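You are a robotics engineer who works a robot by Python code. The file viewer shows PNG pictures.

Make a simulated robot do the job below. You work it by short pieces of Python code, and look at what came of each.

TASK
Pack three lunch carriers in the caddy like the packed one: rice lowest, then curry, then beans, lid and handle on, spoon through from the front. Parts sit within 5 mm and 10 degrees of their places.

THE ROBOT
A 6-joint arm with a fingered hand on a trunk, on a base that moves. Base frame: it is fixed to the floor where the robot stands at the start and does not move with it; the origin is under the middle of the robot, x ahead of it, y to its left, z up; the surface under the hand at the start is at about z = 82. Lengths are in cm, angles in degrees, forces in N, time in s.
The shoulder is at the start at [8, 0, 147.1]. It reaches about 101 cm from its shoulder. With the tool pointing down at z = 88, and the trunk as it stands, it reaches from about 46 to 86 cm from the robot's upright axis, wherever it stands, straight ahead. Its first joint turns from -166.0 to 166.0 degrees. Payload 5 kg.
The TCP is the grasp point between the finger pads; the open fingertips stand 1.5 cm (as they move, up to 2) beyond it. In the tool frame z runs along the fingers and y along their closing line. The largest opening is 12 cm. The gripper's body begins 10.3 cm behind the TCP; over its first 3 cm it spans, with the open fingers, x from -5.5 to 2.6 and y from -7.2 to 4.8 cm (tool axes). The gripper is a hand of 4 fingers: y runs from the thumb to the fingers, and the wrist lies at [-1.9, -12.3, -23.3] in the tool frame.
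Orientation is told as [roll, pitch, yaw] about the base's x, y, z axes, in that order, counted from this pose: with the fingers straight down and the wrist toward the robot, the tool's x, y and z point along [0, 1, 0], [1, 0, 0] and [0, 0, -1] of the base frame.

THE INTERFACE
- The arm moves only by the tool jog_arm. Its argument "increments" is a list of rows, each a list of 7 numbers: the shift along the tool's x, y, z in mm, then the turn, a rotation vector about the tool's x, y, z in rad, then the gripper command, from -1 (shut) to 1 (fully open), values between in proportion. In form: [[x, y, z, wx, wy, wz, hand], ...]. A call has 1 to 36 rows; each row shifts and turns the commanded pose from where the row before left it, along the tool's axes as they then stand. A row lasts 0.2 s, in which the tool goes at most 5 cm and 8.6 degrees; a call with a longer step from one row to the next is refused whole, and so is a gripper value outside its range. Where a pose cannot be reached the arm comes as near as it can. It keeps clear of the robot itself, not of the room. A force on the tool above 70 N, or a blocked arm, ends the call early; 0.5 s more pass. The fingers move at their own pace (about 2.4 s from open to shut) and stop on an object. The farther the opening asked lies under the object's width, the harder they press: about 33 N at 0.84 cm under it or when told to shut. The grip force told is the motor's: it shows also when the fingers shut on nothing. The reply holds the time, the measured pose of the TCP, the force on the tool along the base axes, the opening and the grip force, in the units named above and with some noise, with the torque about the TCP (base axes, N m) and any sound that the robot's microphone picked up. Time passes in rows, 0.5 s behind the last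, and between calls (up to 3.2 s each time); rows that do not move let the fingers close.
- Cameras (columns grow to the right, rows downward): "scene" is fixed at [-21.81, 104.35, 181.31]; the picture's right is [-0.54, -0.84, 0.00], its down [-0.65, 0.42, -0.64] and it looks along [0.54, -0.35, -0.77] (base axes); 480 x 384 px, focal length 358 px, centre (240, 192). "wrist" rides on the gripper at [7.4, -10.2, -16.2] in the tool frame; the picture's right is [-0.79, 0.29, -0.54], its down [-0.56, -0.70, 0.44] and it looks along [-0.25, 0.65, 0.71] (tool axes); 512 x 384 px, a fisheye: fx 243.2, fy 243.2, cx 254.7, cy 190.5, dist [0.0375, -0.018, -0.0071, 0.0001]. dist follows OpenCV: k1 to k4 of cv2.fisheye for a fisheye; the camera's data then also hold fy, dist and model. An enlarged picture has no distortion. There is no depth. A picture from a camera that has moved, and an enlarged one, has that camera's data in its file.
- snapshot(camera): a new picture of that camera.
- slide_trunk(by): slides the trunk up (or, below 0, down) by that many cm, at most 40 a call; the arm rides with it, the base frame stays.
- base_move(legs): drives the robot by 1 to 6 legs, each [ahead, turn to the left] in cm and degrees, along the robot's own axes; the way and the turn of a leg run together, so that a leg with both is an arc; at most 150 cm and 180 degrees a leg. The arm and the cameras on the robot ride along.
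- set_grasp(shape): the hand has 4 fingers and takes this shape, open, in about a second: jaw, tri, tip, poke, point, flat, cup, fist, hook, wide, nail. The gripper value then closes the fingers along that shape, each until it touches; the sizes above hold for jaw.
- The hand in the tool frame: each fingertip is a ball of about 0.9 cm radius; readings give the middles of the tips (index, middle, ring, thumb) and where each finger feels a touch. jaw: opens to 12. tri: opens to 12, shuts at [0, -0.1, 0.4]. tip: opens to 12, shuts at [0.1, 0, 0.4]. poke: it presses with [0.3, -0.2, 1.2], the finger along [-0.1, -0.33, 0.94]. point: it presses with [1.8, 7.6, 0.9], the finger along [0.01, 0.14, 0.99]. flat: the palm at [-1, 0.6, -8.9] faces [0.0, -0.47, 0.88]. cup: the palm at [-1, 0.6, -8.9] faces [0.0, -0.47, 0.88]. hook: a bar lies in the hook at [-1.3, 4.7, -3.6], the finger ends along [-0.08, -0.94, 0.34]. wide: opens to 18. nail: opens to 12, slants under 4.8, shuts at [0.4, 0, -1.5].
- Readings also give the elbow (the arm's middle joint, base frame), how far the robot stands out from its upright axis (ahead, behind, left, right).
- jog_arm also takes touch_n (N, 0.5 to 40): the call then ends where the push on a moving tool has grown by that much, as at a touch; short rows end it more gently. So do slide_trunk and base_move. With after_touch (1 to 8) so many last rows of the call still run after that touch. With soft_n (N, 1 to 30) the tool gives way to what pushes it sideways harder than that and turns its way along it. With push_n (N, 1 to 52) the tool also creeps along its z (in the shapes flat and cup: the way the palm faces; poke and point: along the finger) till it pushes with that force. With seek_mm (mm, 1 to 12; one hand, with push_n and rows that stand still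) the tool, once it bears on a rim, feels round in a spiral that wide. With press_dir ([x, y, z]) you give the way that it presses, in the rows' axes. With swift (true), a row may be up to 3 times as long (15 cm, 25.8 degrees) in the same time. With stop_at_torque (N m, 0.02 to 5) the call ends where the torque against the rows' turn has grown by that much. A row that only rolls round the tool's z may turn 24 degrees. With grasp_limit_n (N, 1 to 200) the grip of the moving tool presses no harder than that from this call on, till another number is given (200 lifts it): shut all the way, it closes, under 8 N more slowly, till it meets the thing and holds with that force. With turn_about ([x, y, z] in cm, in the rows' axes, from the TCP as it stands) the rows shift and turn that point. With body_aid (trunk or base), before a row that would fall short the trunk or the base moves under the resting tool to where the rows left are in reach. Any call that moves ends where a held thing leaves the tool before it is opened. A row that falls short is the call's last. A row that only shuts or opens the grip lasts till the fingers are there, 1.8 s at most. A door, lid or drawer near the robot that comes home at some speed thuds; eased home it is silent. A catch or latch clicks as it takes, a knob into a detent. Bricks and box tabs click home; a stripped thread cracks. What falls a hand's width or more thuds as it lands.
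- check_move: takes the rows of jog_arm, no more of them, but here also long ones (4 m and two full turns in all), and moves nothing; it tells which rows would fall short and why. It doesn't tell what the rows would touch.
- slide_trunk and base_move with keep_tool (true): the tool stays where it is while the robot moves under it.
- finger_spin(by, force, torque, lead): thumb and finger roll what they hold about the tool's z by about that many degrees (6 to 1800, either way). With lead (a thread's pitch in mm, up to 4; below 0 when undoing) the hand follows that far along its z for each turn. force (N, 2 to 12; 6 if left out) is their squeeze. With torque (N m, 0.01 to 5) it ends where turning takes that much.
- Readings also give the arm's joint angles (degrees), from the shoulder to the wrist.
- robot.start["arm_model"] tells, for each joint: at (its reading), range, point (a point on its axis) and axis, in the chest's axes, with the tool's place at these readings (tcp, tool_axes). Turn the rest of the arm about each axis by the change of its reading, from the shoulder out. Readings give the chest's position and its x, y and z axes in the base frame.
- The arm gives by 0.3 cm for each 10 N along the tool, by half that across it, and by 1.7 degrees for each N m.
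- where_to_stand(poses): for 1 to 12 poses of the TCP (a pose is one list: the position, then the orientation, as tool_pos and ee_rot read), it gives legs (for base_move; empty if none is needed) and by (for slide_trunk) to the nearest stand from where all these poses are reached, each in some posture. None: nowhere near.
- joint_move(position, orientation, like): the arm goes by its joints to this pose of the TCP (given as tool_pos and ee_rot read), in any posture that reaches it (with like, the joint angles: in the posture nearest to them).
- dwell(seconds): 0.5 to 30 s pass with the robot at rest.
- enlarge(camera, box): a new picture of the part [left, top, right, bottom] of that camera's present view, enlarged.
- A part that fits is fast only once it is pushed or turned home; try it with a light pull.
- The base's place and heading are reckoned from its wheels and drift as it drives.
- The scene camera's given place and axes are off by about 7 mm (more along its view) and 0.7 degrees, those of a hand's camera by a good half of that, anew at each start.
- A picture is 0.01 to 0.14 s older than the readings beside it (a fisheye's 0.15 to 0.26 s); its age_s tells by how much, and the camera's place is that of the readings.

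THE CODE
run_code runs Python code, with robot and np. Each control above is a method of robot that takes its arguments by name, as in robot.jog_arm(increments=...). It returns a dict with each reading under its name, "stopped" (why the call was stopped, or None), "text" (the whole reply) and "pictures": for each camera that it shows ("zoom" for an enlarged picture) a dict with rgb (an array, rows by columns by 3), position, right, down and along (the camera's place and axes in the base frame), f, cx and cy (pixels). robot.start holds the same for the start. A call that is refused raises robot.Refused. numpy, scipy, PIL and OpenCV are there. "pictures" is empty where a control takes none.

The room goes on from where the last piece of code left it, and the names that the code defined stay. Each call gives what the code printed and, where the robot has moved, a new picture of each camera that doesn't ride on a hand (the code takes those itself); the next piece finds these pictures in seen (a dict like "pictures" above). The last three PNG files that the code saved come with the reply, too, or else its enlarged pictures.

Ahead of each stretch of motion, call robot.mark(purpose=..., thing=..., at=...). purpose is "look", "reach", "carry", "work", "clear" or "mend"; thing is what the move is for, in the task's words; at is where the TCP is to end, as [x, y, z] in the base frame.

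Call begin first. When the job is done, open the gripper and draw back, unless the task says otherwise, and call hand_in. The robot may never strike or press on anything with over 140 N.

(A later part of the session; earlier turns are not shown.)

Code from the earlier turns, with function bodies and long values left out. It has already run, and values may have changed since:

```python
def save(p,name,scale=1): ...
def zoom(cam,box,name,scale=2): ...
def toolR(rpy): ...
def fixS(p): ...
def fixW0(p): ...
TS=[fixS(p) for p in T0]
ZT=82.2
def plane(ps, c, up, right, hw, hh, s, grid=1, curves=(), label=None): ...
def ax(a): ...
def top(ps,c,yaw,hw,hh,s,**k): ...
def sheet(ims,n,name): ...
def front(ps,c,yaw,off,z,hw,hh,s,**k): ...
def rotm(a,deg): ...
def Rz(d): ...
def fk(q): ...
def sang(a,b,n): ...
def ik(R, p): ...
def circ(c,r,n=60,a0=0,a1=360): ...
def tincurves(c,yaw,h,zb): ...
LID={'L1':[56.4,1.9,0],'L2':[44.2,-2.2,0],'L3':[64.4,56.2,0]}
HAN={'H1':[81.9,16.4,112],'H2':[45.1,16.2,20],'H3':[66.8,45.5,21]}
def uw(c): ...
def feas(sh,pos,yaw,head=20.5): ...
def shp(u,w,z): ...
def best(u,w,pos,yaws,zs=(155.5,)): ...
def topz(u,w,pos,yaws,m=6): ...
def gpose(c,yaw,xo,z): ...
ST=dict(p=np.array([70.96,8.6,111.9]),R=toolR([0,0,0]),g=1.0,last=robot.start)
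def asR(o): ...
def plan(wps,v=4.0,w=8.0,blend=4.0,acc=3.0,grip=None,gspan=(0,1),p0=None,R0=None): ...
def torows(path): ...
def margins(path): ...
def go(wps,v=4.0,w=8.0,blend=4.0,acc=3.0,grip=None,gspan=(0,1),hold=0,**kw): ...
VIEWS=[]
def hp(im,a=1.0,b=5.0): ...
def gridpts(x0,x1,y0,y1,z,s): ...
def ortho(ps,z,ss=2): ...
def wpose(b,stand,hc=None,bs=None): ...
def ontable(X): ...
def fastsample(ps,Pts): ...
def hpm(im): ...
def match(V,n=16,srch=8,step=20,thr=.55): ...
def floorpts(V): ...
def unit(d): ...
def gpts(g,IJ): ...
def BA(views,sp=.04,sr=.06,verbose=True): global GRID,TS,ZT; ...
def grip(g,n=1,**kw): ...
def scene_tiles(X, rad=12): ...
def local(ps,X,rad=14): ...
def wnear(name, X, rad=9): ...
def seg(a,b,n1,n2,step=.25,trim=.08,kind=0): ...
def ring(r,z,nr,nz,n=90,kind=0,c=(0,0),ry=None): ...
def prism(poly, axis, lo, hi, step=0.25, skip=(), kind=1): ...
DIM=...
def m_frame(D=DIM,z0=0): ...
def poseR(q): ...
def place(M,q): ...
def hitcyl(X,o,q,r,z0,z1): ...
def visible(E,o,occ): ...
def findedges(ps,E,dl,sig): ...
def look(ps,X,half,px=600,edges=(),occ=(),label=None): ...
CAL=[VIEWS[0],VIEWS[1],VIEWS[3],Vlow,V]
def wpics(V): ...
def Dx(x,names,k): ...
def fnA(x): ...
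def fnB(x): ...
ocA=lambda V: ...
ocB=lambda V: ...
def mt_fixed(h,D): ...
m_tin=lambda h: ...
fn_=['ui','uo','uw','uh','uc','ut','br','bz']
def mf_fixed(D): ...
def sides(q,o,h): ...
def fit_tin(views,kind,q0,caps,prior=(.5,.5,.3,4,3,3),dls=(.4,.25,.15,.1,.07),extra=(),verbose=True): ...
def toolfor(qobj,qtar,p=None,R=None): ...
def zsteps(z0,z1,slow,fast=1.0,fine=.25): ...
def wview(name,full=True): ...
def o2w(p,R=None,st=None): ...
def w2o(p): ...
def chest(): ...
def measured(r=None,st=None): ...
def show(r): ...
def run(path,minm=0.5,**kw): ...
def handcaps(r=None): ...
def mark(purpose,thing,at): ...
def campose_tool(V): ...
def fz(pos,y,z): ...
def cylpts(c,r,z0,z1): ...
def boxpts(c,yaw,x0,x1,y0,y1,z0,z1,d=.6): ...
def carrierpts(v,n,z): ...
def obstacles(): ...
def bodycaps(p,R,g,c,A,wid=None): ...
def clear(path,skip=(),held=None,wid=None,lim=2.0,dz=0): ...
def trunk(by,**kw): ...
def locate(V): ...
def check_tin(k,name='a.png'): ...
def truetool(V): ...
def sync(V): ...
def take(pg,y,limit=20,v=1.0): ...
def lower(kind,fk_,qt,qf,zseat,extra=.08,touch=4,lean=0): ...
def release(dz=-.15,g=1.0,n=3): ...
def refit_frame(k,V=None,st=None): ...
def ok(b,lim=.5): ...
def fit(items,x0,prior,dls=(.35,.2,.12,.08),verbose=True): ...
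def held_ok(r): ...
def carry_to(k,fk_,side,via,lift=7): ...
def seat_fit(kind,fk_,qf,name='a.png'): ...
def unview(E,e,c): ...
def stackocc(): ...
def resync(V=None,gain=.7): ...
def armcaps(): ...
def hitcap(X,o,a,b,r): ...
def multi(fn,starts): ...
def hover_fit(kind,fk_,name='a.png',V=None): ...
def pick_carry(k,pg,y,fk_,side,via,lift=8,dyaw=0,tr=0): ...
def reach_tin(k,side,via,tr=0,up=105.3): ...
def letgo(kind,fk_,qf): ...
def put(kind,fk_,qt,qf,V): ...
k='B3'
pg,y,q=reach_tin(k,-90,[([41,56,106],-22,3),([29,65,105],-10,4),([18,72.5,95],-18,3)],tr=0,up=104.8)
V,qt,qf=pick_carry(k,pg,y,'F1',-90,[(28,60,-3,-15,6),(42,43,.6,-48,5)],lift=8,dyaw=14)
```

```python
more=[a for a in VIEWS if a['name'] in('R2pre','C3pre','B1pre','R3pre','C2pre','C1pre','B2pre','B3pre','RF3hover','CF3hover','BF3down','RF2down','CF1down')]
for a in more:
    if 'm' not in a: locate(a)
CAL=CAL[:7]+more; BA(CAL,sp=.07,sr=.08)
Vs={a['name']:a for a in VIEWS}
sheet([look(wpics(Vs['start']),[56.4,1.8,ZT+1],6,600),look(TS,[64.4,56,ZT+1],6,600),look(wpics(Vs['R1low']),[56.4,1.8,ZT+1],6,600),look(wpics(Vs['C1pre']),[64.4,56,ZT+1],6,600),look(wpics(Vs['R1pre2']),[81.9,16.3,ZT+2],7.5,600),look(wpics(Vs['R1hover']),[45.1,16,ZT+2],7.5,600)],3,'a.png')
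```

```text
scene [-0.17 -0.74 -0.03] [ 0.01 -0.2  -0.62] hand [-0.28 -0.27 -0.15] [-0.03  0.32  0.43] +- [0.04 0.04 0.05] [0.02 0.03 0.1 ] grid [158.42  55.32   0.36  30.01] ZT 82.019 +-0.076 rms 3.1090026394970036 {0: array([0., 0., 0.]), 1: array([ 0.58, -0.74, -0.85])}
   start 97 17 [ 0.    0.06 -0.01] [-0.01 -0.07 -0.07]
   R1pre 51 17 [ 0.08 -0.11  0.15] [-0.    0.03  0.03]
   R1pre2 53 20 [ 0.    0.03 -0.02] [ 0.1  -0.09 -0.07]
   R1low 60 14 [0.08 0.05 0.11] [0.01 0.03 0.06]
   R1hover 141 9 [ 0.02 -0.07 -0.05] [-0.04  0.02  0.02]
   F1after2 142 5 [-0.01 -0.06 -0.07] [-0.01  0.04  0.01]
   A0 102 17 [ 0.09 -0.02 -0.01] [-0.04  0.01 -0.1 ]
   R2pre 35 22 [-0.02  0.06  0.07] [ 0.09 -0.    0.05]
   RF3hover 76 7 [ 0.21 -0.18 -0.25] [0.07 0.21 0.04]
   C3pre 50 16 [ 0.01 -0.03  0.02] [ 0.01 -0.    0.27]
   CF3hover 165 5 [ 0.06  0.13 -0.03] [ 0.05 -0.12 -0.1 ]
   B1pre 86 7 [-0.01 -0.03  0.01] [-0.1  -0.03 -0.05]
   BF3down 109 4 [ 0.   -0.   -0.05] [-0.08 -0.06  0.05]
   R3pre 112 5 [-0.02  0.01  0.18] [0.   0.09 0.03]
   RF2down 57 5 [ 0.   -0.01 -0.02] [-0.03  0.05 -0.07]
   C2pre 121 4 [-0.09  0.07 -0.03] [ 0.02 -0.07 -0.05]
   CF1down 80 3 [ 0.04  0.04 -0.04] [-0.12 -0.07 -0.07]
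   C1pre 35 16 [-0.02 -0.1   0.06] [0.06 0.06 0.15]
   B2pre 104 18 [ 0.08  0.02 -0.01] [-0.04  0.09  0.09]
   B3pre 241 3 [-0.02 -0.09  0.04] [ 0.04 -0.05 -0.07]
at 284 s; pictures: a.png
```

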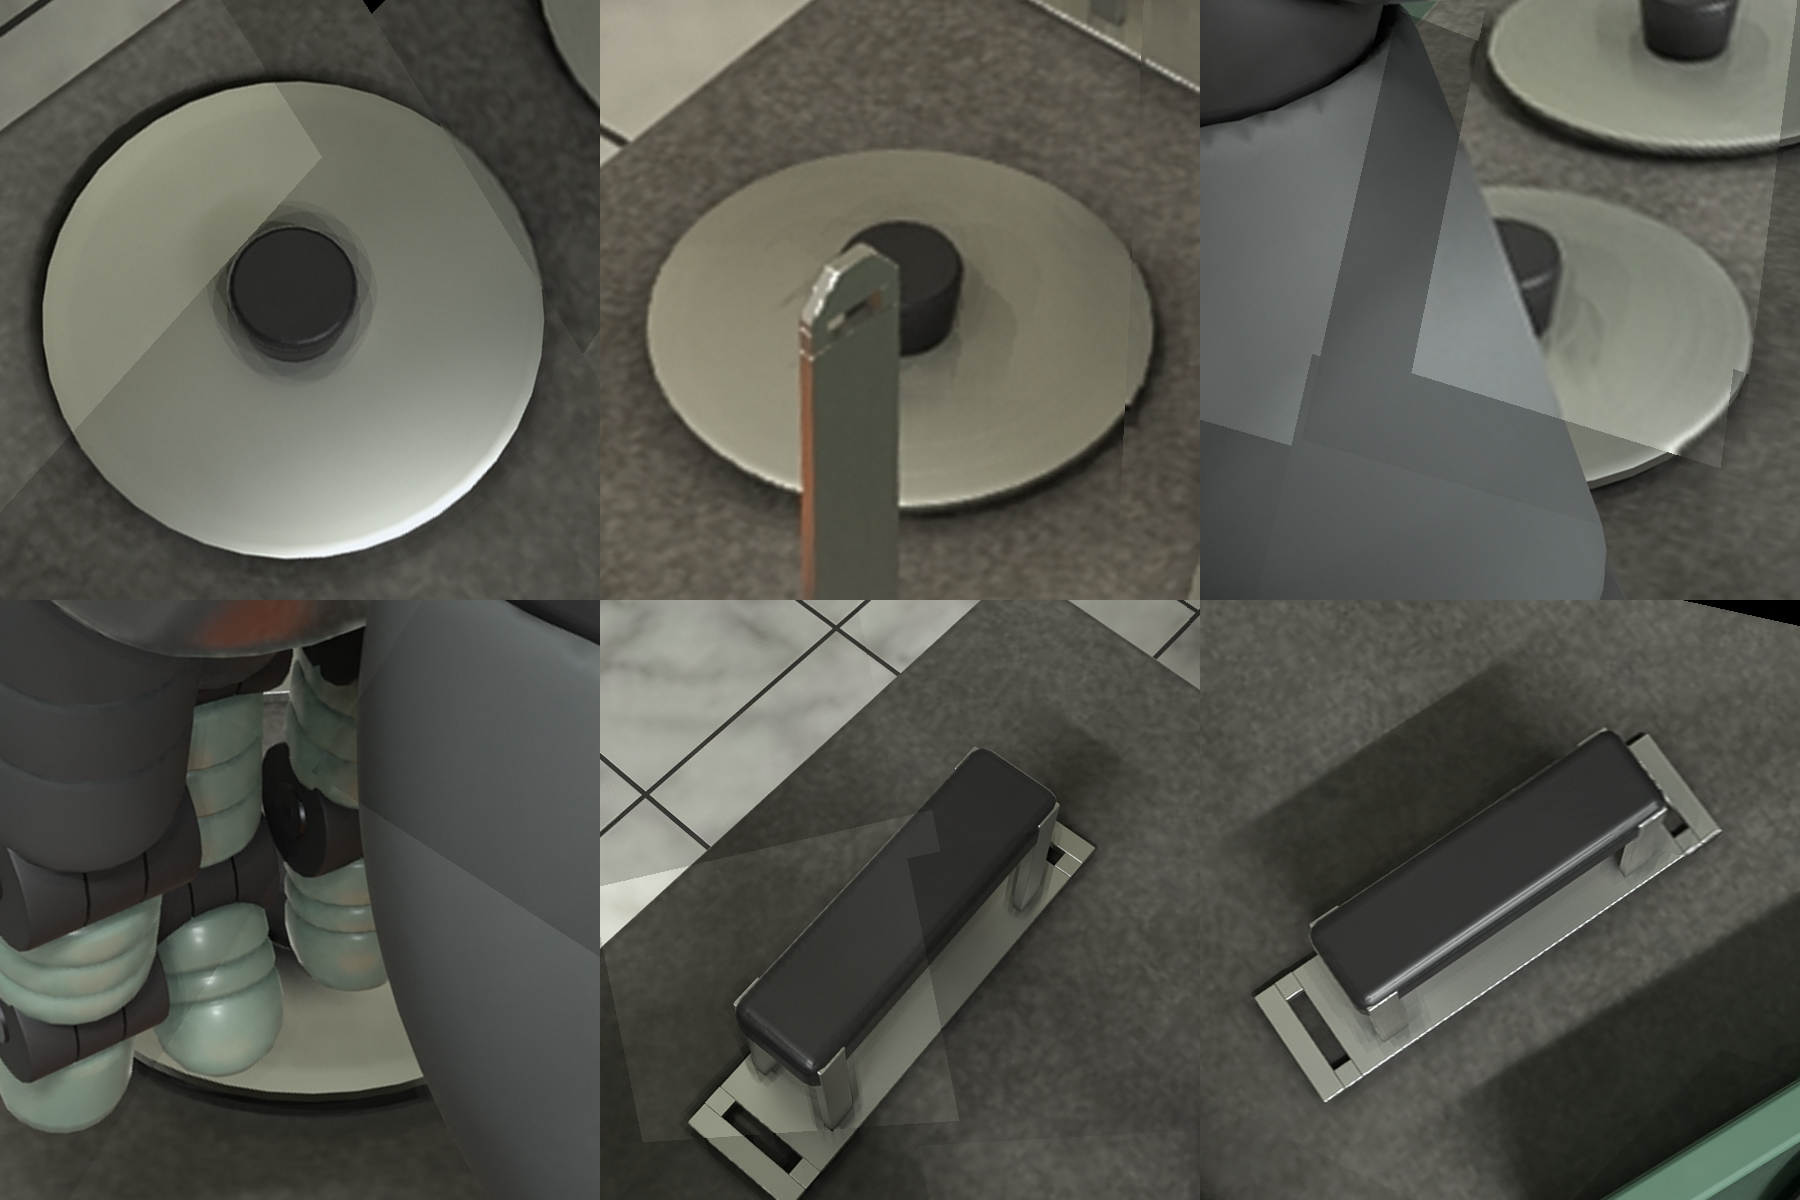

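```python
LD=dict(r=5.05,z=.45,kr=1.22,kz=2.25,kb=1.0,kbz=.75)
def m_lid(D=LD): return np.vstack([ring(D['r'],D['z'],1,1,kind=0),ring(D['kr'],D['kz'],1,1,n=36,kind=1),ring(D['kb'],D['kbz'],1,-1,n=36,kind=1)])
def Dd(D,names,vals): D=dict(D); D.update(dict(zip(names,vals))); return D
ln=list(LD)
its=[]
for i,(k,vs) in enumerate((('L1',['start','R1pre','R1pre2','CF1hover']),('L2',['start','R1pre','R1pre2']),('L3',['F1after2']))):
    fn=lambda x,i=i:place(m_lid(Dd(LD,ln,x[6:])),np.array([x[2*i],x[2*i+1],ZT,0]))
    its+=[(TS,fn,lambda x:[],.7)]+[(wpics(Vs[n]),fn,lambda x,n=n:handcaps(Vs[n]['read']),1) for n in vs]
x=fit(its,[56.45,1.7,44.25,-2.4,64.4,55.95]+[LD[n] for n in ln],[.3]*6+[.1,.2,.1,.2,.1,.2],dls=(.35,.25,.15,.1,.07))
LD.update(zip(ln,x[6:])); LID.update(L1=[x[0],x[1],0],L2=[x[2],x[3],0],L3=[x[4],x[5],0])
ims=[look(ps,LID[k][:2]+[ZT+1],6,450,[place(m_lid(),np.array(LID[k][:2]+[ZT,0]))]) for ps,k in((wpics(Vs['start']),'L1'),(wpics(Vs['R1pre2']),'L1'),(TS,'L1'),(TS,'L3'))]
HD=dict(pl=6.28,pw=1.65,pt=.22,si=5.1,so=5.65,sw=1.12,gl=4.3,gw=1.2,g0=3.7,g1=4.9)
def boxedges(x0,x1,y0,y1,z0,z1,n=(30,9,3),kind=1):
    o=[];E=np.eye(3);lo=np.array([x0,y0,z0]);hi=np.array([x1,y1,z1])
    for a in range(3):
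        b,c=(a+1)%3,(a+2)%3
        if n[a]==0: continue
        for sb in(0,1):
            for sc in(0,1):
                p=lo.copy();p[b]=(lo,hi)[sb][b];p[c]=(lo,hi)[sc][c]; t=(np.arange(n[a])+.5)/n[a]
                Pp=np.tile(p,(n[a],1));Pp[:,a]=lo[a]+(hi[a]-lo[a])*t
                o.append(np.hstack([Pp,np.tile(np.r_[E[a],E[b]*(2*sb-1),E[c]*(2*sc-1),kind],(n[a],1))]))
    return np.vstack(o)
def m_handle(D=HD):
    o=[boxedges(-D['pl'],D['pl'],-D['pw'],D['pw'],0,D['pt'],(36,14,0)),boxedges(-D['gl'],D['gl'],-D['gw'],D['gw'],D['g0'],D['g1'],(16,5,0))]
    for s in(1,-1):
        a,b=sorted([s*D['si'],s*D['so']]); e=boxedges(a,b,-D['sw'],D['sw'],0,D['pt'],(4,12,0)); e=e[e[:,2]>.01]
        for j in(6,9): e[:,j:j+2]*=-1
        o.append(e)
    return np.vstack(o)
def hocc(q,D=HD):
    R=poseR(q); P=lambda *a:R@np.array(a)+q[:3]
    return [(P(-3.9,yy,4.3),P(3.9,yy,4.3),.55) for yy in(-.55,0,.55)]+[(P(sx*3.85,sy*1.15,.7),P(sx*3.85,sy*1.15,3.6),.45) for sx in(1,-1) for sy in(1,-1)]
hn=list(HD); its=[]
for i,(k,vs) in enumerate((('H1',['start','R1pre','R1pre2','R1low']),('H2',['start','R1hover']),('H3',['F1after2','RF2hover','CF2hover']))):
    qq=lambda x,i=i:np.array([x[3*i],x[3*i+1],ZT,x[3*i+2]])
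    fn=lambda x,qq=qq:place(m_handle(Dd(HD,hn,x[9:])),qq(x))
    its+=[(TS,fn,lambda x,qq=qq:hocc(qq(x)),.7)]+[(wpics(Vs[n]),fn,lambda x,n=n,qq=qq:handcaps(Vs[n]['read'])+hocc(qq(x)),1) for n in vs]
x=fit(its,[80.55+1.5,16.2,112.3,45.15,15.95,20,66.8,45.3,21]+[HD[n] for n in hn],[.4,.4,2]*3+[.1,.1,.1,.1,.1,.1,.15,.1,.2,.2],dls=(.5,.35,.25,.15,.1,.07))
HD.update(zip(hn,x[9:])); HAN.update(H1=list(x[:3]),H2=list(x[3:6]),H3=list(x[6:9]))
def hq(k): return np.array([HAN[k][0],HAN[k][1],ZT,HAN[k][2]])
ims2=[look(ps,HAN[k][:2]+[ZT+2],7.5,600,[place(m_handle(),hq(k))],hocc(hq(k))) for ps,k in((wpics(Vs['R1low']),'H1'),(wpics(Vs['R1hover']),'H2'),(wpics(Vs['F1after2']),'H3'),(TS,'H1'),(TS,'H2'),(TS,'H3'))]
sheet(ims,4,'a.png'); sheet(ims2,3,'b.png'); print(LD,HD)
```

```text
fit [56.56, 1.86, 44.45, -2.29, 64.17, 56.13, 5.05, 0.59, 1.21, 2.25, 1.08, 0.72] n=126 med=0.010 in=0.99; n=126 med=0.008 in=0.97; n=88 med=0.007 in=1.00; n=75 med=0.002 in=1.00; n=72 med=0.041 in=0.49; n=126 med=0.010 in=1.00; n=126 med=0.009 in=0.96; n=126 med=0.009 in=0.99; n=123 med=0.009 in=1.00; n=114 med=0.010 in=0.98; n=105 med=0.009 in=0.98;
fit [81.96, 16.23, 112.72, 45.32, 15.85, 20.49, 66.86, 45.16, 21.47, 6.23, 1.58, 0.35, 5.21, 5.5, 1.12, 4.34, 1.23, 4.05, 4.91] n=60 med=0.031 in=0.55; n=52 med=0.016 in=0.73; n=50 med=0.020 in=0.60; n=56 med=0.018 in=0.68; n=63 med=0.022 in=0.75; n=139 med=0.021 in=0.73; n=90 med=0.019 in=0.72; n=118 med=0.011 in=0.81; n=85 med=0.033 in=0.51; n=86 med=0.015 in=0.70; n=106 med=0.013 in=0.82; n=86 med=0.022 in=0.70;
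{'r': np.float64(5.054328070178465), 'z': np.float64(0.5883173743129202), 'kr': np.float64(1.2122071604269762), 'kz': np.float64(2.252869792595504), 'kb': np.float64(1.0848504429642534), 'kbz': np.float64(0.7209388715882157)} {'pl': np.float64(6.227485457316255), 'pw': np.float64(1.5772115077743118), 'pt': np.float64(0.34879603903748513), 'si': np.float64(5.209269340710848), 'so': np.float64(5.504137750691205), 'sw': np.float64(1.122552774718329), 'gl': np.float64(4.335838946833979), 'gw': np.float64(1.2294292906473636), 'g0': np.float64(4.05245830619987), 'g1': np.float64(4.909973177519983)}
at 284 s; pictures: a.png, b.png
```

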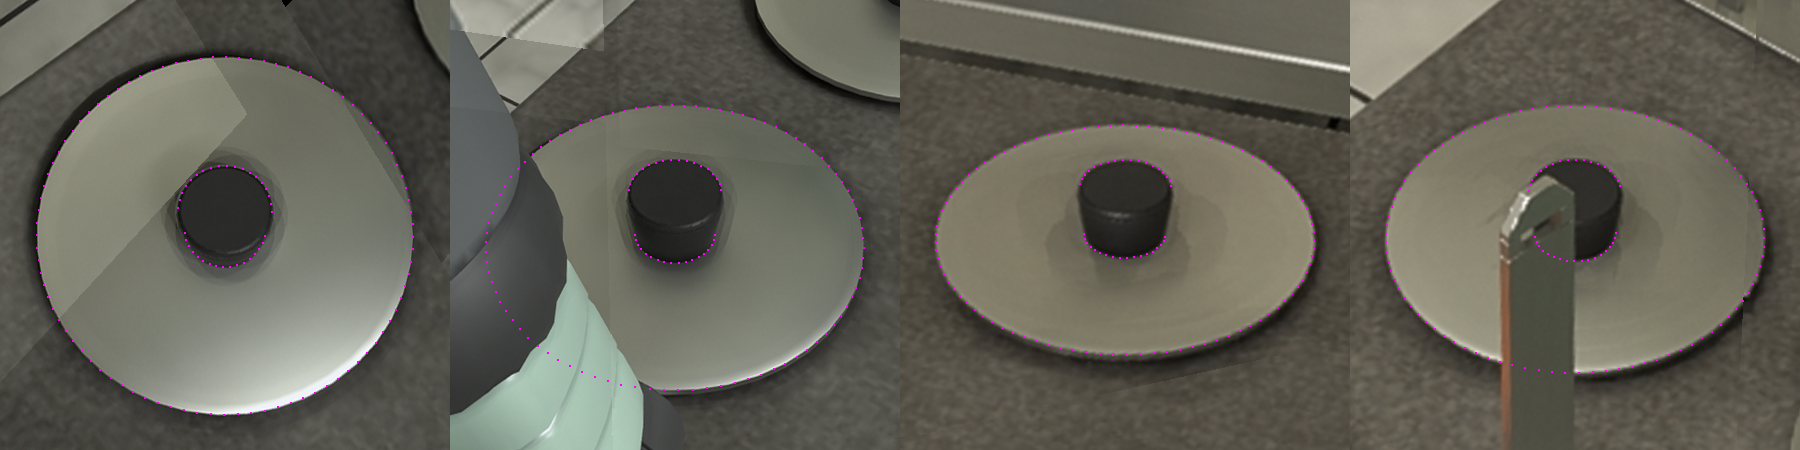

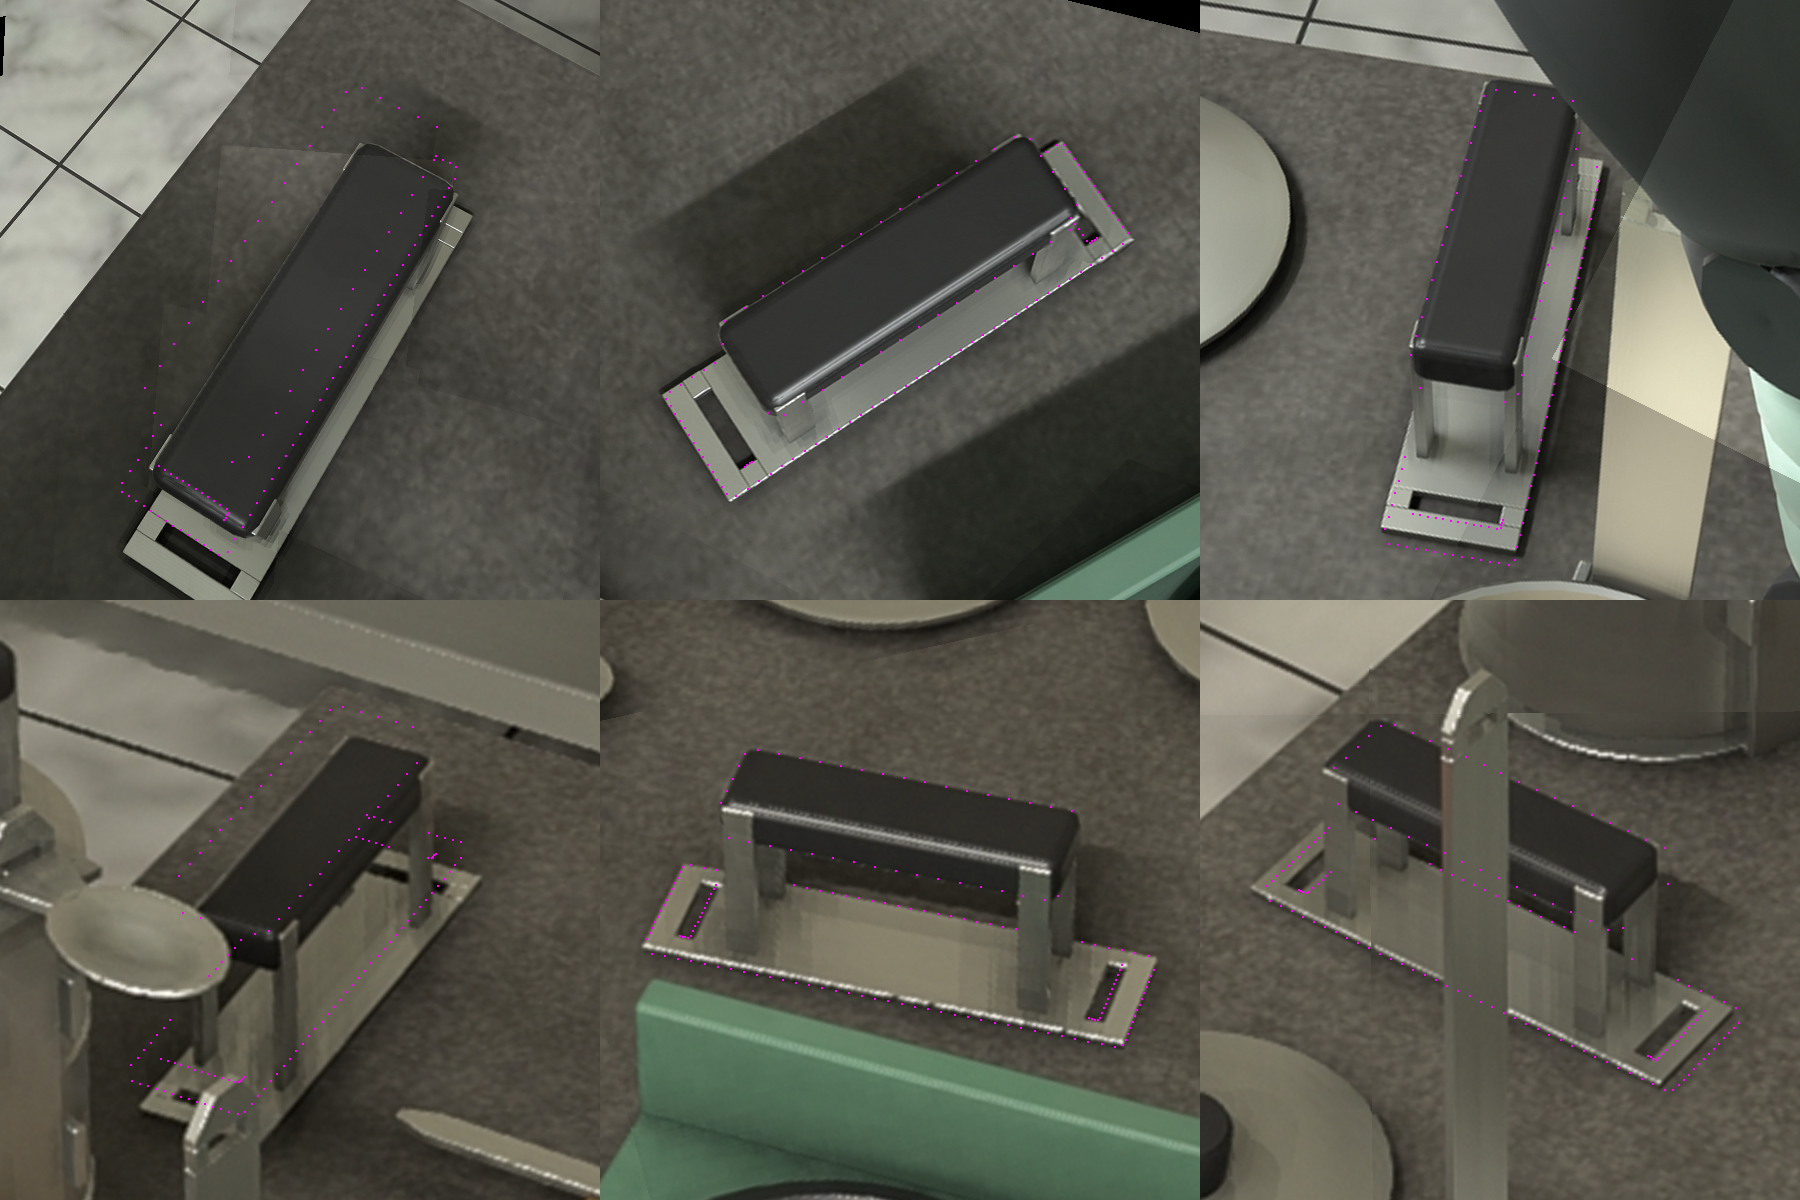

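```python
HD=dict(pl=6.25,pw=1.62,pt=.3,si=5.1,so=5.65,sw=1.12,gl=4.33,gw=1.22,g0=3.8,g1=4.9)
def m_handle(D=None):
    D=D or HD
    o=[boxedges(-D['pl'],D['pl'],-D['pw'],D['pw'],0,D['pt'],(36,14,0)),boxedges(-D['gl'],D['gl'],-D['gw'],D['gw'],D['g0'],D['g1'],(16,5,0))]
    for s in(1,-1):
        a,b=sorted([s*D['si'],s*D['so']]); e=boxedges(a,b,-D['sw'],D['sw'],0,D['pt'],(4,12,0),kind=0); e=e[e[:,2]>.01]
        for j in(6,9): e[:,j:j+2]*=-1
        o.append(e)
    return np.vstack(o)
its=[]
for i,(k,vs) in enumerate((('H1',['start','R1pre','R1pre2','R1low']),('H2',['start','R1hover']),('H3',['F1after2','RF2hover','CF2hover']))):
    qq=lambda x,i=i:np.array([x[3*i],x[3*i+1],ZT,x[3*i+2]])
    fn=lambda x,qq=qq:place(m_handle(Dd(HD,hn,x[9:])),qq(x))
    its+=[(TS,fn,lambda x,qq=qq:hocc(qq(x)),.7)]+[(wpics(Vs[n]),fn,lambda x,n=n,qq=qq:handcaps(Vs[n]['read'])+hocc(qq(x)),1) for n in vs]
x=fit(its,[80.58,16.85,112.7,45.32,15.85,20.5,67.25,45.3,21.5]+[HD[n] for n in hn],[.3,.3,1.5]*3+[.05,.05,.05,.05,.05,.05,.1,.05,.2,.1],dls=(.25,.18,.12,.09,.07))
HD.update(zip(hn,x[9:])); HAN.update(H1=list(x[:3]),H2=list(x[3:6]),H3=list(x[6:9]))
ims2=[look(ps,HAN[k][:2]+[ZT+2],7.5,600,[place(m_handle(),hq(k))],hocc(hq(k))) for ps,k in((wpics(Vs['R1low']),'H1'),(wpics(Vs['R1hover']),'H2'),(wpics(Vs['F1after2']),'H3'),(TS,'H1'),(TS,'H2'),(TS,'H3'))]
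sheet(ims2,3,'b.png'); print({k:round(float(v),2) for k,v in HD.items()})
# upright top: triangulate on frame F2 before anything touched it, and F3
for n in ('R1down','CF1down','BF3down'):
    if 'e' not in Vs[n] or n=='R1down': locate(Vs[n])
its=[];DIMb=dict(DIM)
for i,(f0,vs) in enumerate((([52.07,50.63,18.0],['R1hover','R1down','F1after2','RF2hover']),([44.34,64.03,13.7],['R1hover','R1down','RF3hover']))):
    fn=lambda x,i=i:place(mf_fixed(Dx(x,fn_,6)),np.array([x[3*i],x[3*i+1],ZT,x[3*i+2]]))
    its+=[(TS,fn,lambda x:[],.7)]+[(wpics(Vs[n]),fn,lambda x,n=n:handcaps(Vs[n]['read'])+[(np.r_[measured(Vs[n]['read'],Vs[n]['stand'])[0]-[0,0,5],0],6,0,6.5)],1) for n in vs]
xf=fit(its,[52.07,50.63,18.0,44.34,64.03,13.7]+[DIM[n] for n in fn_],[.3,.3,2]*2+[.05,.05,.05,.15,.15,.05,.05,.1],dls=(.25,.15,.1,.07)); print(dict(zip(fn_,np.round(xf[6:],3))))
sheet([front(wpics(Vs['F1after2']),FRM0,FRM0[2],-5.52,ZT+18.2,2,2,150,grid=.5) for FRM0 in([54.29,36.12,10.95],)]+[front(TS,xf[0:2],xf[2],-5.52,ZT+18.2,2,2,150,grid=.5),front(wpics(Vs['R1down']),xf[0:2],xf[2],-5.52,ZT+18.2,2,2,150,grid=.5)],3,'a.png')
```

```text
fit [80.61, 16.89, 113.07, 45.32, 15.86, 20.48, 67.17, 45.32, 21.51, 6.27, 1.63, 0.3, 5.11, 5.64, 1.1, 4.36, 1.21, 4.07, 4.91] n=148 med=0.028 in=0.77; n=159 med=0.010 in=0.97; n=135 med=0.010 in=0.80; n=136 med=0.011 in=0.82; n=130 med=0.010 in=0.97; n=189 med=0.015 in=0.83; n=117 med=0.009 in=0.97; n=156 med=0.006 in=0.94; n=152 med=0.037 in=0.45; n=125 med=0.018 in=0.71; n=167 med=0.006 in=0.93; n=131 med=0.037 in=0.47;
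{'pl': 6.27, 'pw': 1.63, 'pt': 0.3, 'si': 5.11, 'so': 5.64, 'sw': 1.1, 'gl': 4.36, 'gw': 1.21, 'g0': 4.07, 'g1': 4.91}
view R1down 44 0 [-0.04  0.16 -0.02] [0.09 0.09 0.04]
fit [52.06, 50.59, 18.05, 44.32, 63.98, 13.67, 5.23, 5.52, 0.98, 19.27, 18.46, 0.4, 5.16, 0.33] n=353 med=0.009 in=0.91; n=67 med=0.001 in=0.91; n=208 med=0.010 in=0.93; n=241 med=0.010 in=0.96; n=135 med=0.022 in=0.99; n=369 med=0.010 in=0.91; n=388 med=0.002 in=0.93; n=371 med=0.010 in=0.84; n=140 med=0.006 in=0.98;
{'ui': np.float64(5.231), 'uo': np.float64(5.52), 'uw': np.float64(0.975), 'uh': np.float64(19.267), 'uc': np.float64(18.457), 'ut': np.float64(0.4), 'br': np.float64(5.164), 'bz': np.float64(0.327)}
at 284 s; pictures: b.png, a.png
```

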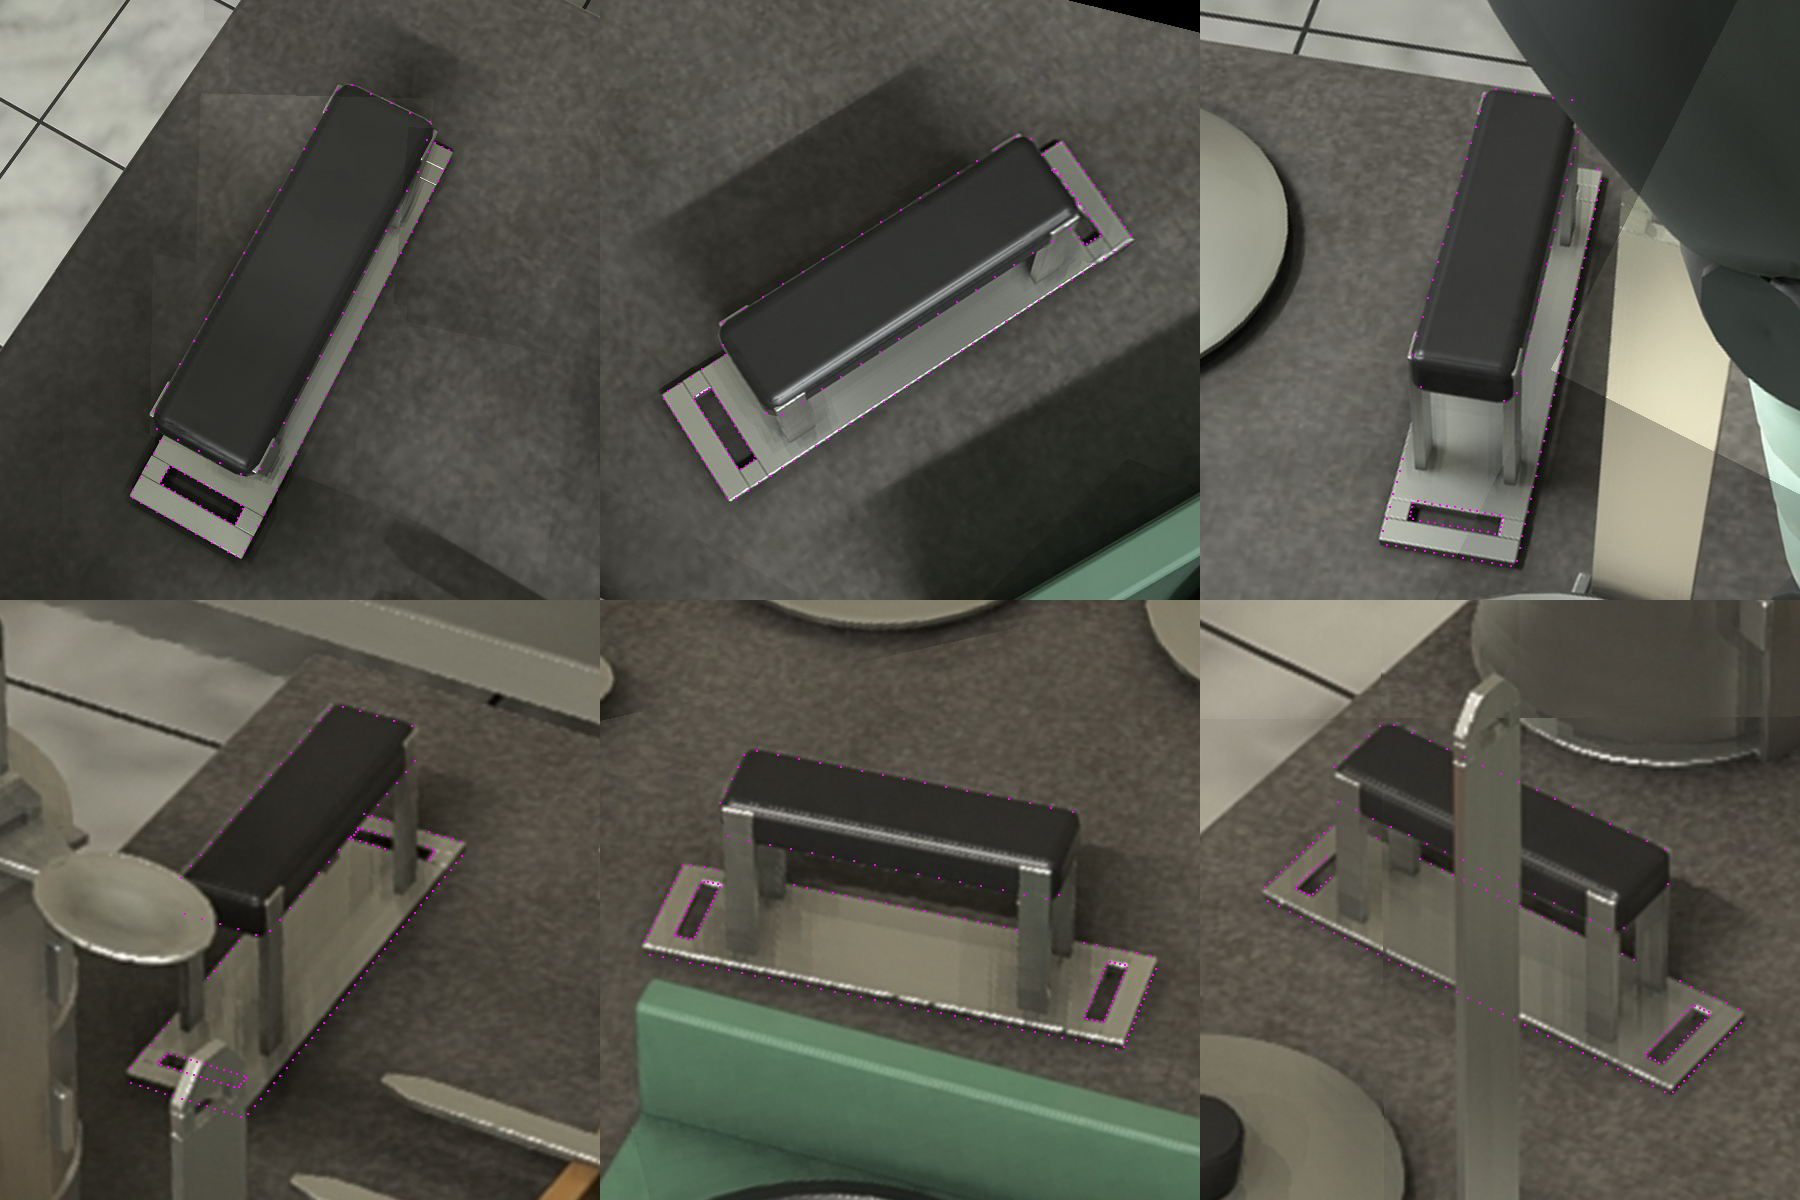

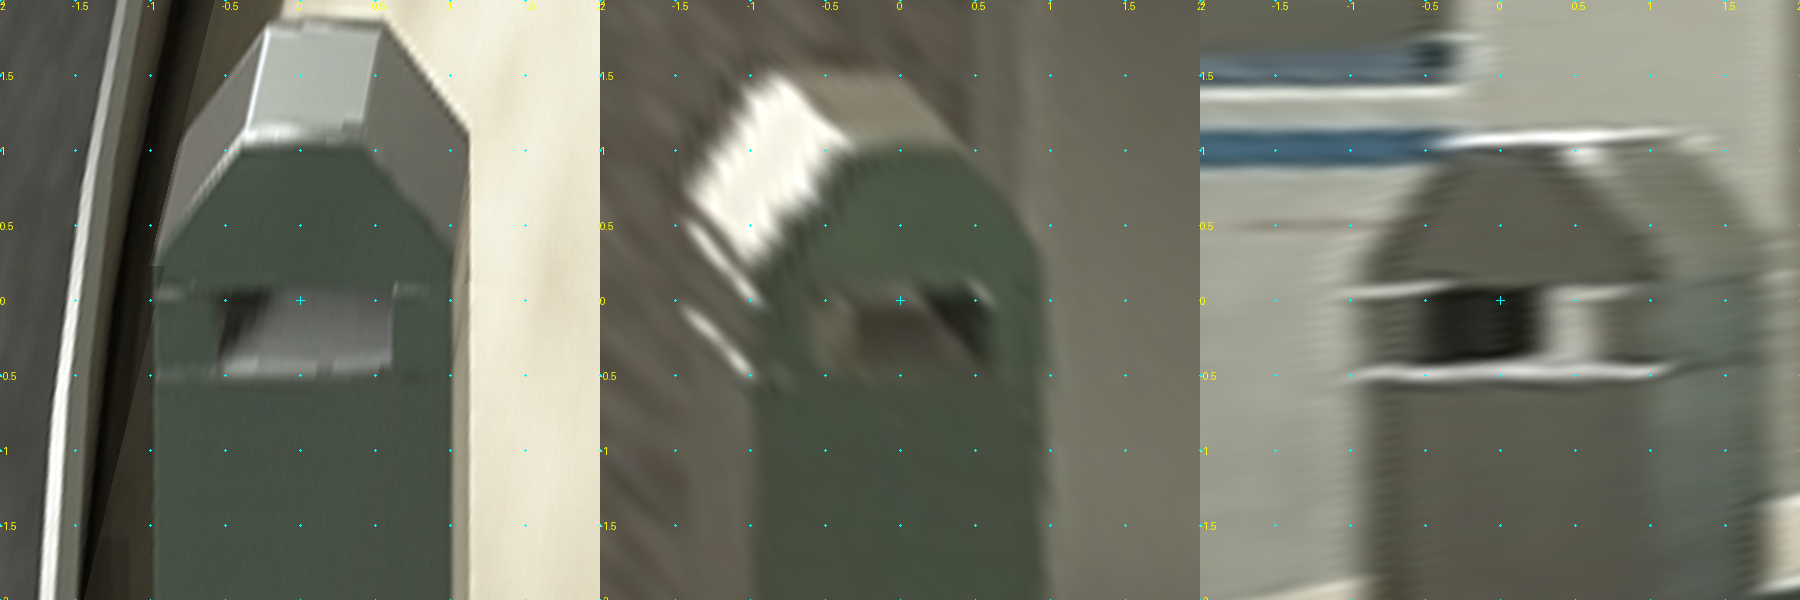

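```python
DIM.update(dict(zip(fn_,xf[6:]))); Mf=mf_fixed(DIM); HAN['H3'][:2]=[67.21,45.38]
c,A=chest(); sh=c+A@[7.99,0,0]
for yy in(-40,-50,-60,-70,-80):
    pg=gpose(LID['L3'],yy,-.3,ZT+2.15); zmax=max([0]+[z for z in range(120,157) if fz(pg,yy,z)>6]); print(yy,zmax,end=' ')
    clear([(pg,toolR([0,0,yy]),-.1),(pg+[0,0,4],toolR([0,0,yy]),-.1)],skip=('L3',),dz=min(zmax-c[2],0),lim=3)
yy=HAN['H3'][2]-90; pg=gpose(HAN['H3'],yy,-.3,ZT+4.95); zmax=max([0]+[z for z in range(120,157) if fz(pg,yy,z)>6]); print('H3',zmax,end=' ')
clear([(pg,toolR([0,0,yy]),-.1),(pg+[0,0,4],toolR([0,0,yy]),-.1)],skip=('H3',),dz=min(zmax-c[2],0),lim=3)
```

```text
-40 154 rows 2 clearance under 3.0: {('F2', 'palm'): (1.5, 0), ('F2', 'flange'): (2.6, 0), ('F3', 'flange'): (2.4, 0), ('F3', 'forearm'): (2.2, 0), ('H3', 'finger'): (2.2, 0)}
-50 152 rows 2 clearance under 3.0: {('F2', 'palm'): (2.0, 0), ('F3', 'flange'): (2.8, 0), ('F3', 'forearm'): (2.4, 0), ('H3', 'finger'): (2.3, 0)}
-60 149 rows 2 clearance under 3.0: {('F2', 'palm'): (2.3, 0), ('F3', 'forearm'): (2.7, 0), ('H3', 'finger'): (2.6, 0)}
-70 146 rows 2 clearance under 3.0: {('F2', 'finger'): (2.9, 1), ('F2', 'palm'): (2.4, 0), ('F3', 'forearm'): (2.9, 0), ('H3', 'finger'): (2.9, 0)}
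-80 142 rows 2 clearance under 3.0: {('F2', 'finger'): (2.3, 1), ('F2', 'palm'): (2.2, 1), ('F3', 'forearm'): (2.8, 0), ('H3', 'finger'): (2.9, 0)}
H3 150 rows 2 clearance under 3.0: {('F2', 'palm'): (2.5, 0), ('F2', 'flange'): (1.8, 0), ('PK', 'finger'): (0.8, 0)}
at 284 s; pictures: none, as the robot has not moved
```

```python
resync(wview('F1open'),gain=.7)
k='L3'; y=-55; pg=gpose(LID[k],y,0,ZT+2.15); p0=ST['p'].copy()
path=plan([(np.r_[p0[:2],104.8],ST['R'],2.5),([61,48,105],-62,4),(np.r_[pg[:2],103],y)]); b=clear(path[3:]); print(np.round(margins(path)[0]))
if ok(b):
    mark('reach','lid',pg); run(path)
    r=robot.set_grasp(shape='tri'); show(r); print(r['text'])
    V=wview('tri'); save(V['base'],'a.png',2); zk=zoom('scene',[190,70,290,160],'zk.png')
```

```text
resync [ 0.39  0.09 -0.08] [-0.23  0.13  0.23]
rows 8 clearance under 2.0: {}
[22. 20. 16. 12. 14. 15. 18. 20. 22. 24. 24.]
t 286.3 pos [ 64.15  56.04 103.08] rot [-0.3, 0.2, -54.2] err [-0.03 -0.09  0.08] [-0.01  0.36 -0.05] F [0.0, -0.6, 0.1] M [-0.01, -0.02, 0.01] w 11.43 gf 0.1 z_ch 155.85  
t 287.2 pos [ 64.17  56.04 103.08] rot [-0.2, 0.2, -54.2] err [-0.01 -0.09  0.08] [ 0.05  0.28 -0.05] F [-0.1, 0.1, -0.9] M [-0.03, -0.02, -0.01] w 11.32 gf 0.0 z_ch 155.85  
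time: 287.2
tool_pos: [63.41, 56.9, 103.08]
ee_rot: [-0.2, 0.2, -54.2]
ft_force: [-0.1, 0.1, -0.9]
moment: [-0.03, -0.02, -0.01]
gripper_width: 11.32
gripper_force: 0.0
shape: tri
fingertips: [[1.17, 6.63, 0.51], [-1.18, 6.89, 0.46], [-3.26, -0.96, -6.0], [0.0, -7.02, 0.22]]
joint angles: [77.1, 33.3, 0.0, 67.3, -35.7, -90.8, 73.0]
elbow: [23.36, 52.65, 124.23]
trunk travel left (down, up): [-83.8, 0.2]
robot x, y, heading: [1.39, 35.0, 99.6]
stands out: [29.6, 29.6, 33.8, 70.5]
chest position: [1.01, 34.95, 155.85]
chest axes: [[-0.1674, 0.9859, -0.0001], [-0.9859, -0.1674, 0.0002], [0.0002, 0.0001, 1.0]]
at 289 s; pictures: scene, a.png, zk.png
```

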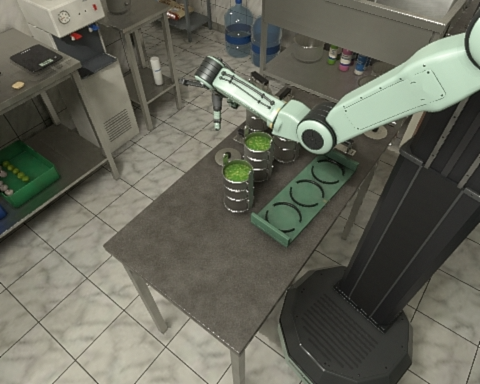

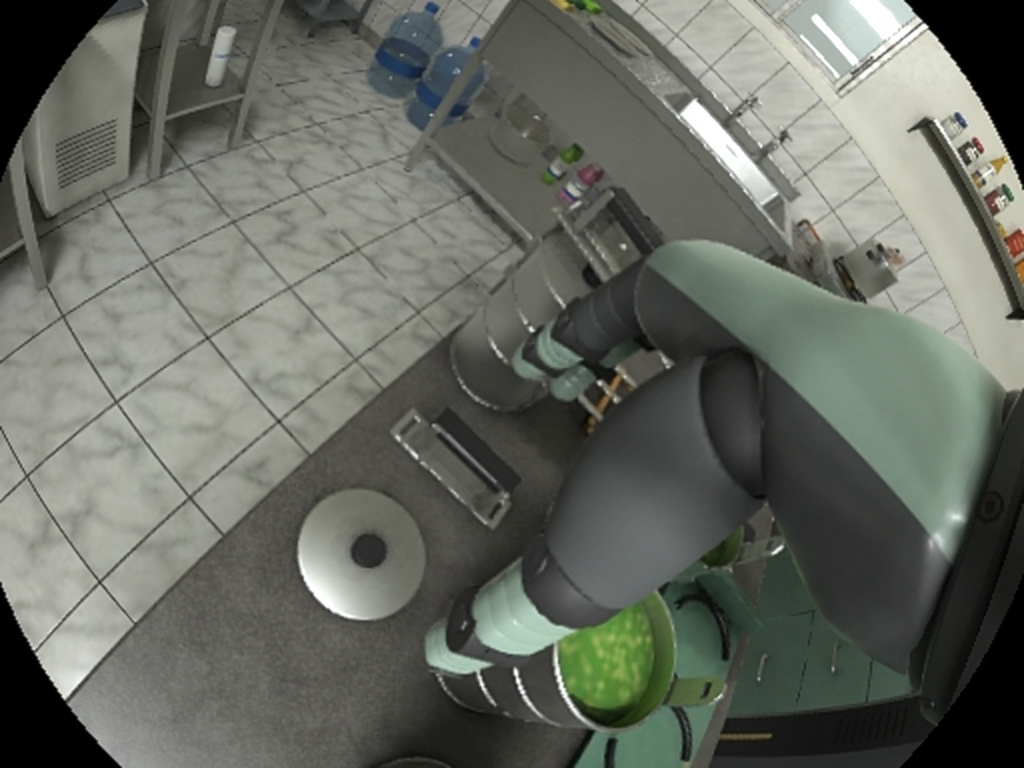

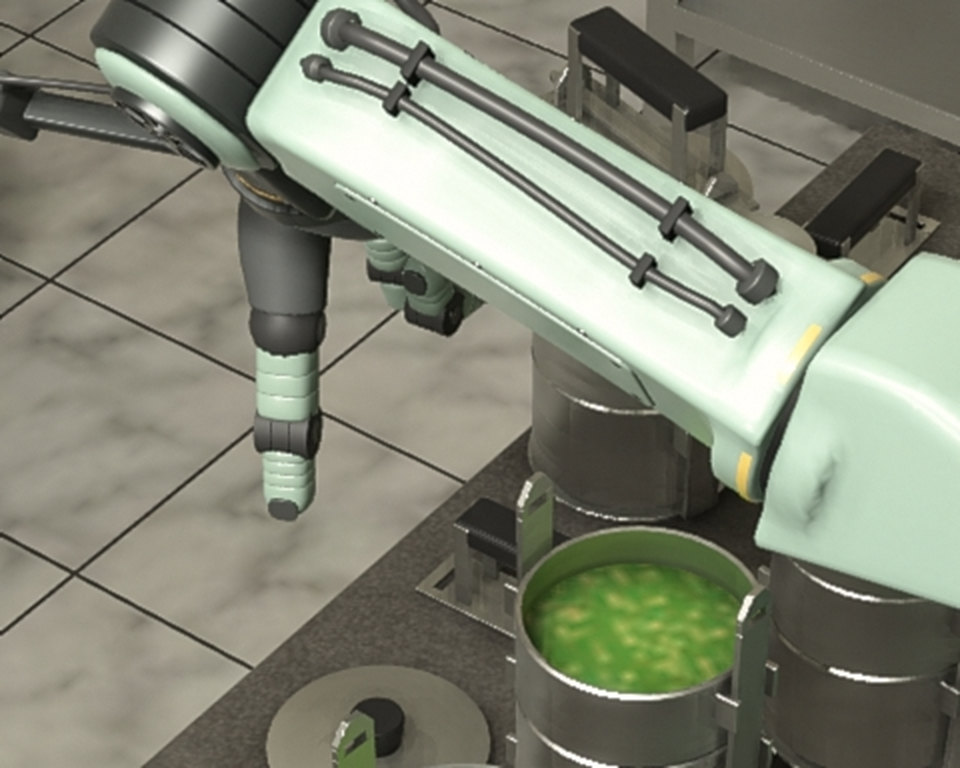

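```python
SHAPE=['tri']
_old_body=bodycaps
def bodycaps(p,R,g,c,A,wid=None):
    out=_old_body(p,R,g,c,A,wid)
    if SHAPE[0]=='tri':
        out=[o for i,o in enumerate(out) if i not in(4,5)]
        for a,b in(([-3.3,-1,-6],[-3.5,1.6,-4.6]),([-3.5,1.6,-4.6],[-3.7,4.2,-5.2]),([-3.7,4.2,-5.2],[-3.9,3.4,-9])): out.append(('ring',R@np.array(a)+p,R@np.array(b)+p,1.1))
    return out
def handcaps(r=None):
    r=r or ST['last']; p,R=measured(r,r.get('stand',0)); F=np.array(r['fingertips']); caps=[]
    for i,kn in enumerate(([1.3,3.6,-8.6],[-1.3,3.8,-9],[-3.9,3.4,-9])):
        mid=np.array([(F[i][0]+kn[0])/2,.5*F[i][1]+3.3,-4.3]) if F[i][2]>-2 else np.array([-3.6,3,-4.8]); caps+= [(F[i],mid,1.25),(mid,np.array(kn),1.4)]
    mid=np.array([0,-5.2+.3*(F[3][1]+6.9),-5.3]); caps+=[(F[3],mid,1.35),(mid,np.array([0,-3,-10.]),2.1),(np.array([.5,2,-10.]),np.array([-1,-6,-15.]),2.6),(np.array([-3.3,2,-10.]),np.array([-3,-6,-15.]),2.6)]
    return [(R@a+p,R@b+p,rr) for a,b,rr in caps]
def G(w): return w/6-1
Ml=m_lid()
def locc(q): return [(np.array(q[:3])+[0,0,1.2],np.array(q[:3])+[0,0,1.6],.95)]
def check_lid(k):
    v=LID[k]; V=locate(wview(k+'pre')); st=scene_tiles([v[0],v[1],ZT+1],8); caps=handcaps(); ac=armcaps()
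    fn=lambda x:place(Ml,np.array([x[0],x[1],ZT,0]))
    x=fit([(wpics(V),fn,lambda x:caps,1),(st,fn,lambda x:caps+ac+stackocc(),.7)],v[:2],[.5,.5],dls=(.25,.15,.1,.07))
    sheet([look(ps,[v[0],v[1],ZT+2],7,700,[fn(x)],caps) for ps in(wpics(V),st)],2,'a.png'); print('moved',x-v[:2],'tool',truetool(V)[0]-ST['p']); return x
trunk(-6)
pg=gpose(LID[k],y,0,ZT+2.15)-toolR([0,0,y])[:,1]*.15
path=plan([(pg+[0,0,2.8],y)],v=2.5,grip=G(4.8),gspan=(0,.3)); path+=[path[-1]]*2; b=clear(path,skip=(k,))
if ok(b): r=run(path); print(r['fingertips']); x=check_lid(k)
```

```text
t 292.4 pos [64.27 56.11 97.01] rot [-0.2, 0.2, -54.2] err [ 0.09 -0.02 -0.25] [ 0.05  0.28 -0.05] F [0.0, 0.1, -0.1] M [0.01, 0.02, -0.02] w 11.33 gf 0.0 z_ch 150.11  
rows 10 clearance under 2.0: {('F2', 'palm'): (1.9, 5)}
t 294.9 pos [64.16 56.2  86.78] rot [-0.2, 0.2, -54.2] err [ 0.07 -0.05 -0.19] [ 0.05  0.28 -0.05] F [-0.1, -0.7, 0.7] M [0.01, -0.03, -0.01] w 4.66 gf 0.0 z_ch 150.1  
    {'mean force': [0.08, 0.06, 0.14]}
[[1.14, 3.32, 0.54], [-1.1, 3.31, 0.57], [-3.24, -0.82, -6.47], [0.05, -3.44, 0.4]]
view L3pre 24 20 [ 0.06 -0.04 -0.02] [-0.08 -0.07  0.  ]
fit [64.18, 56.12] n=89 med=0.000 in=1.00; n=74 med=0.010 in=1.00;
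moved [ 0.01 -0.01] tool [-0.   -0.07 -0.36]
at 295 s; pictures: scene, a.png
```

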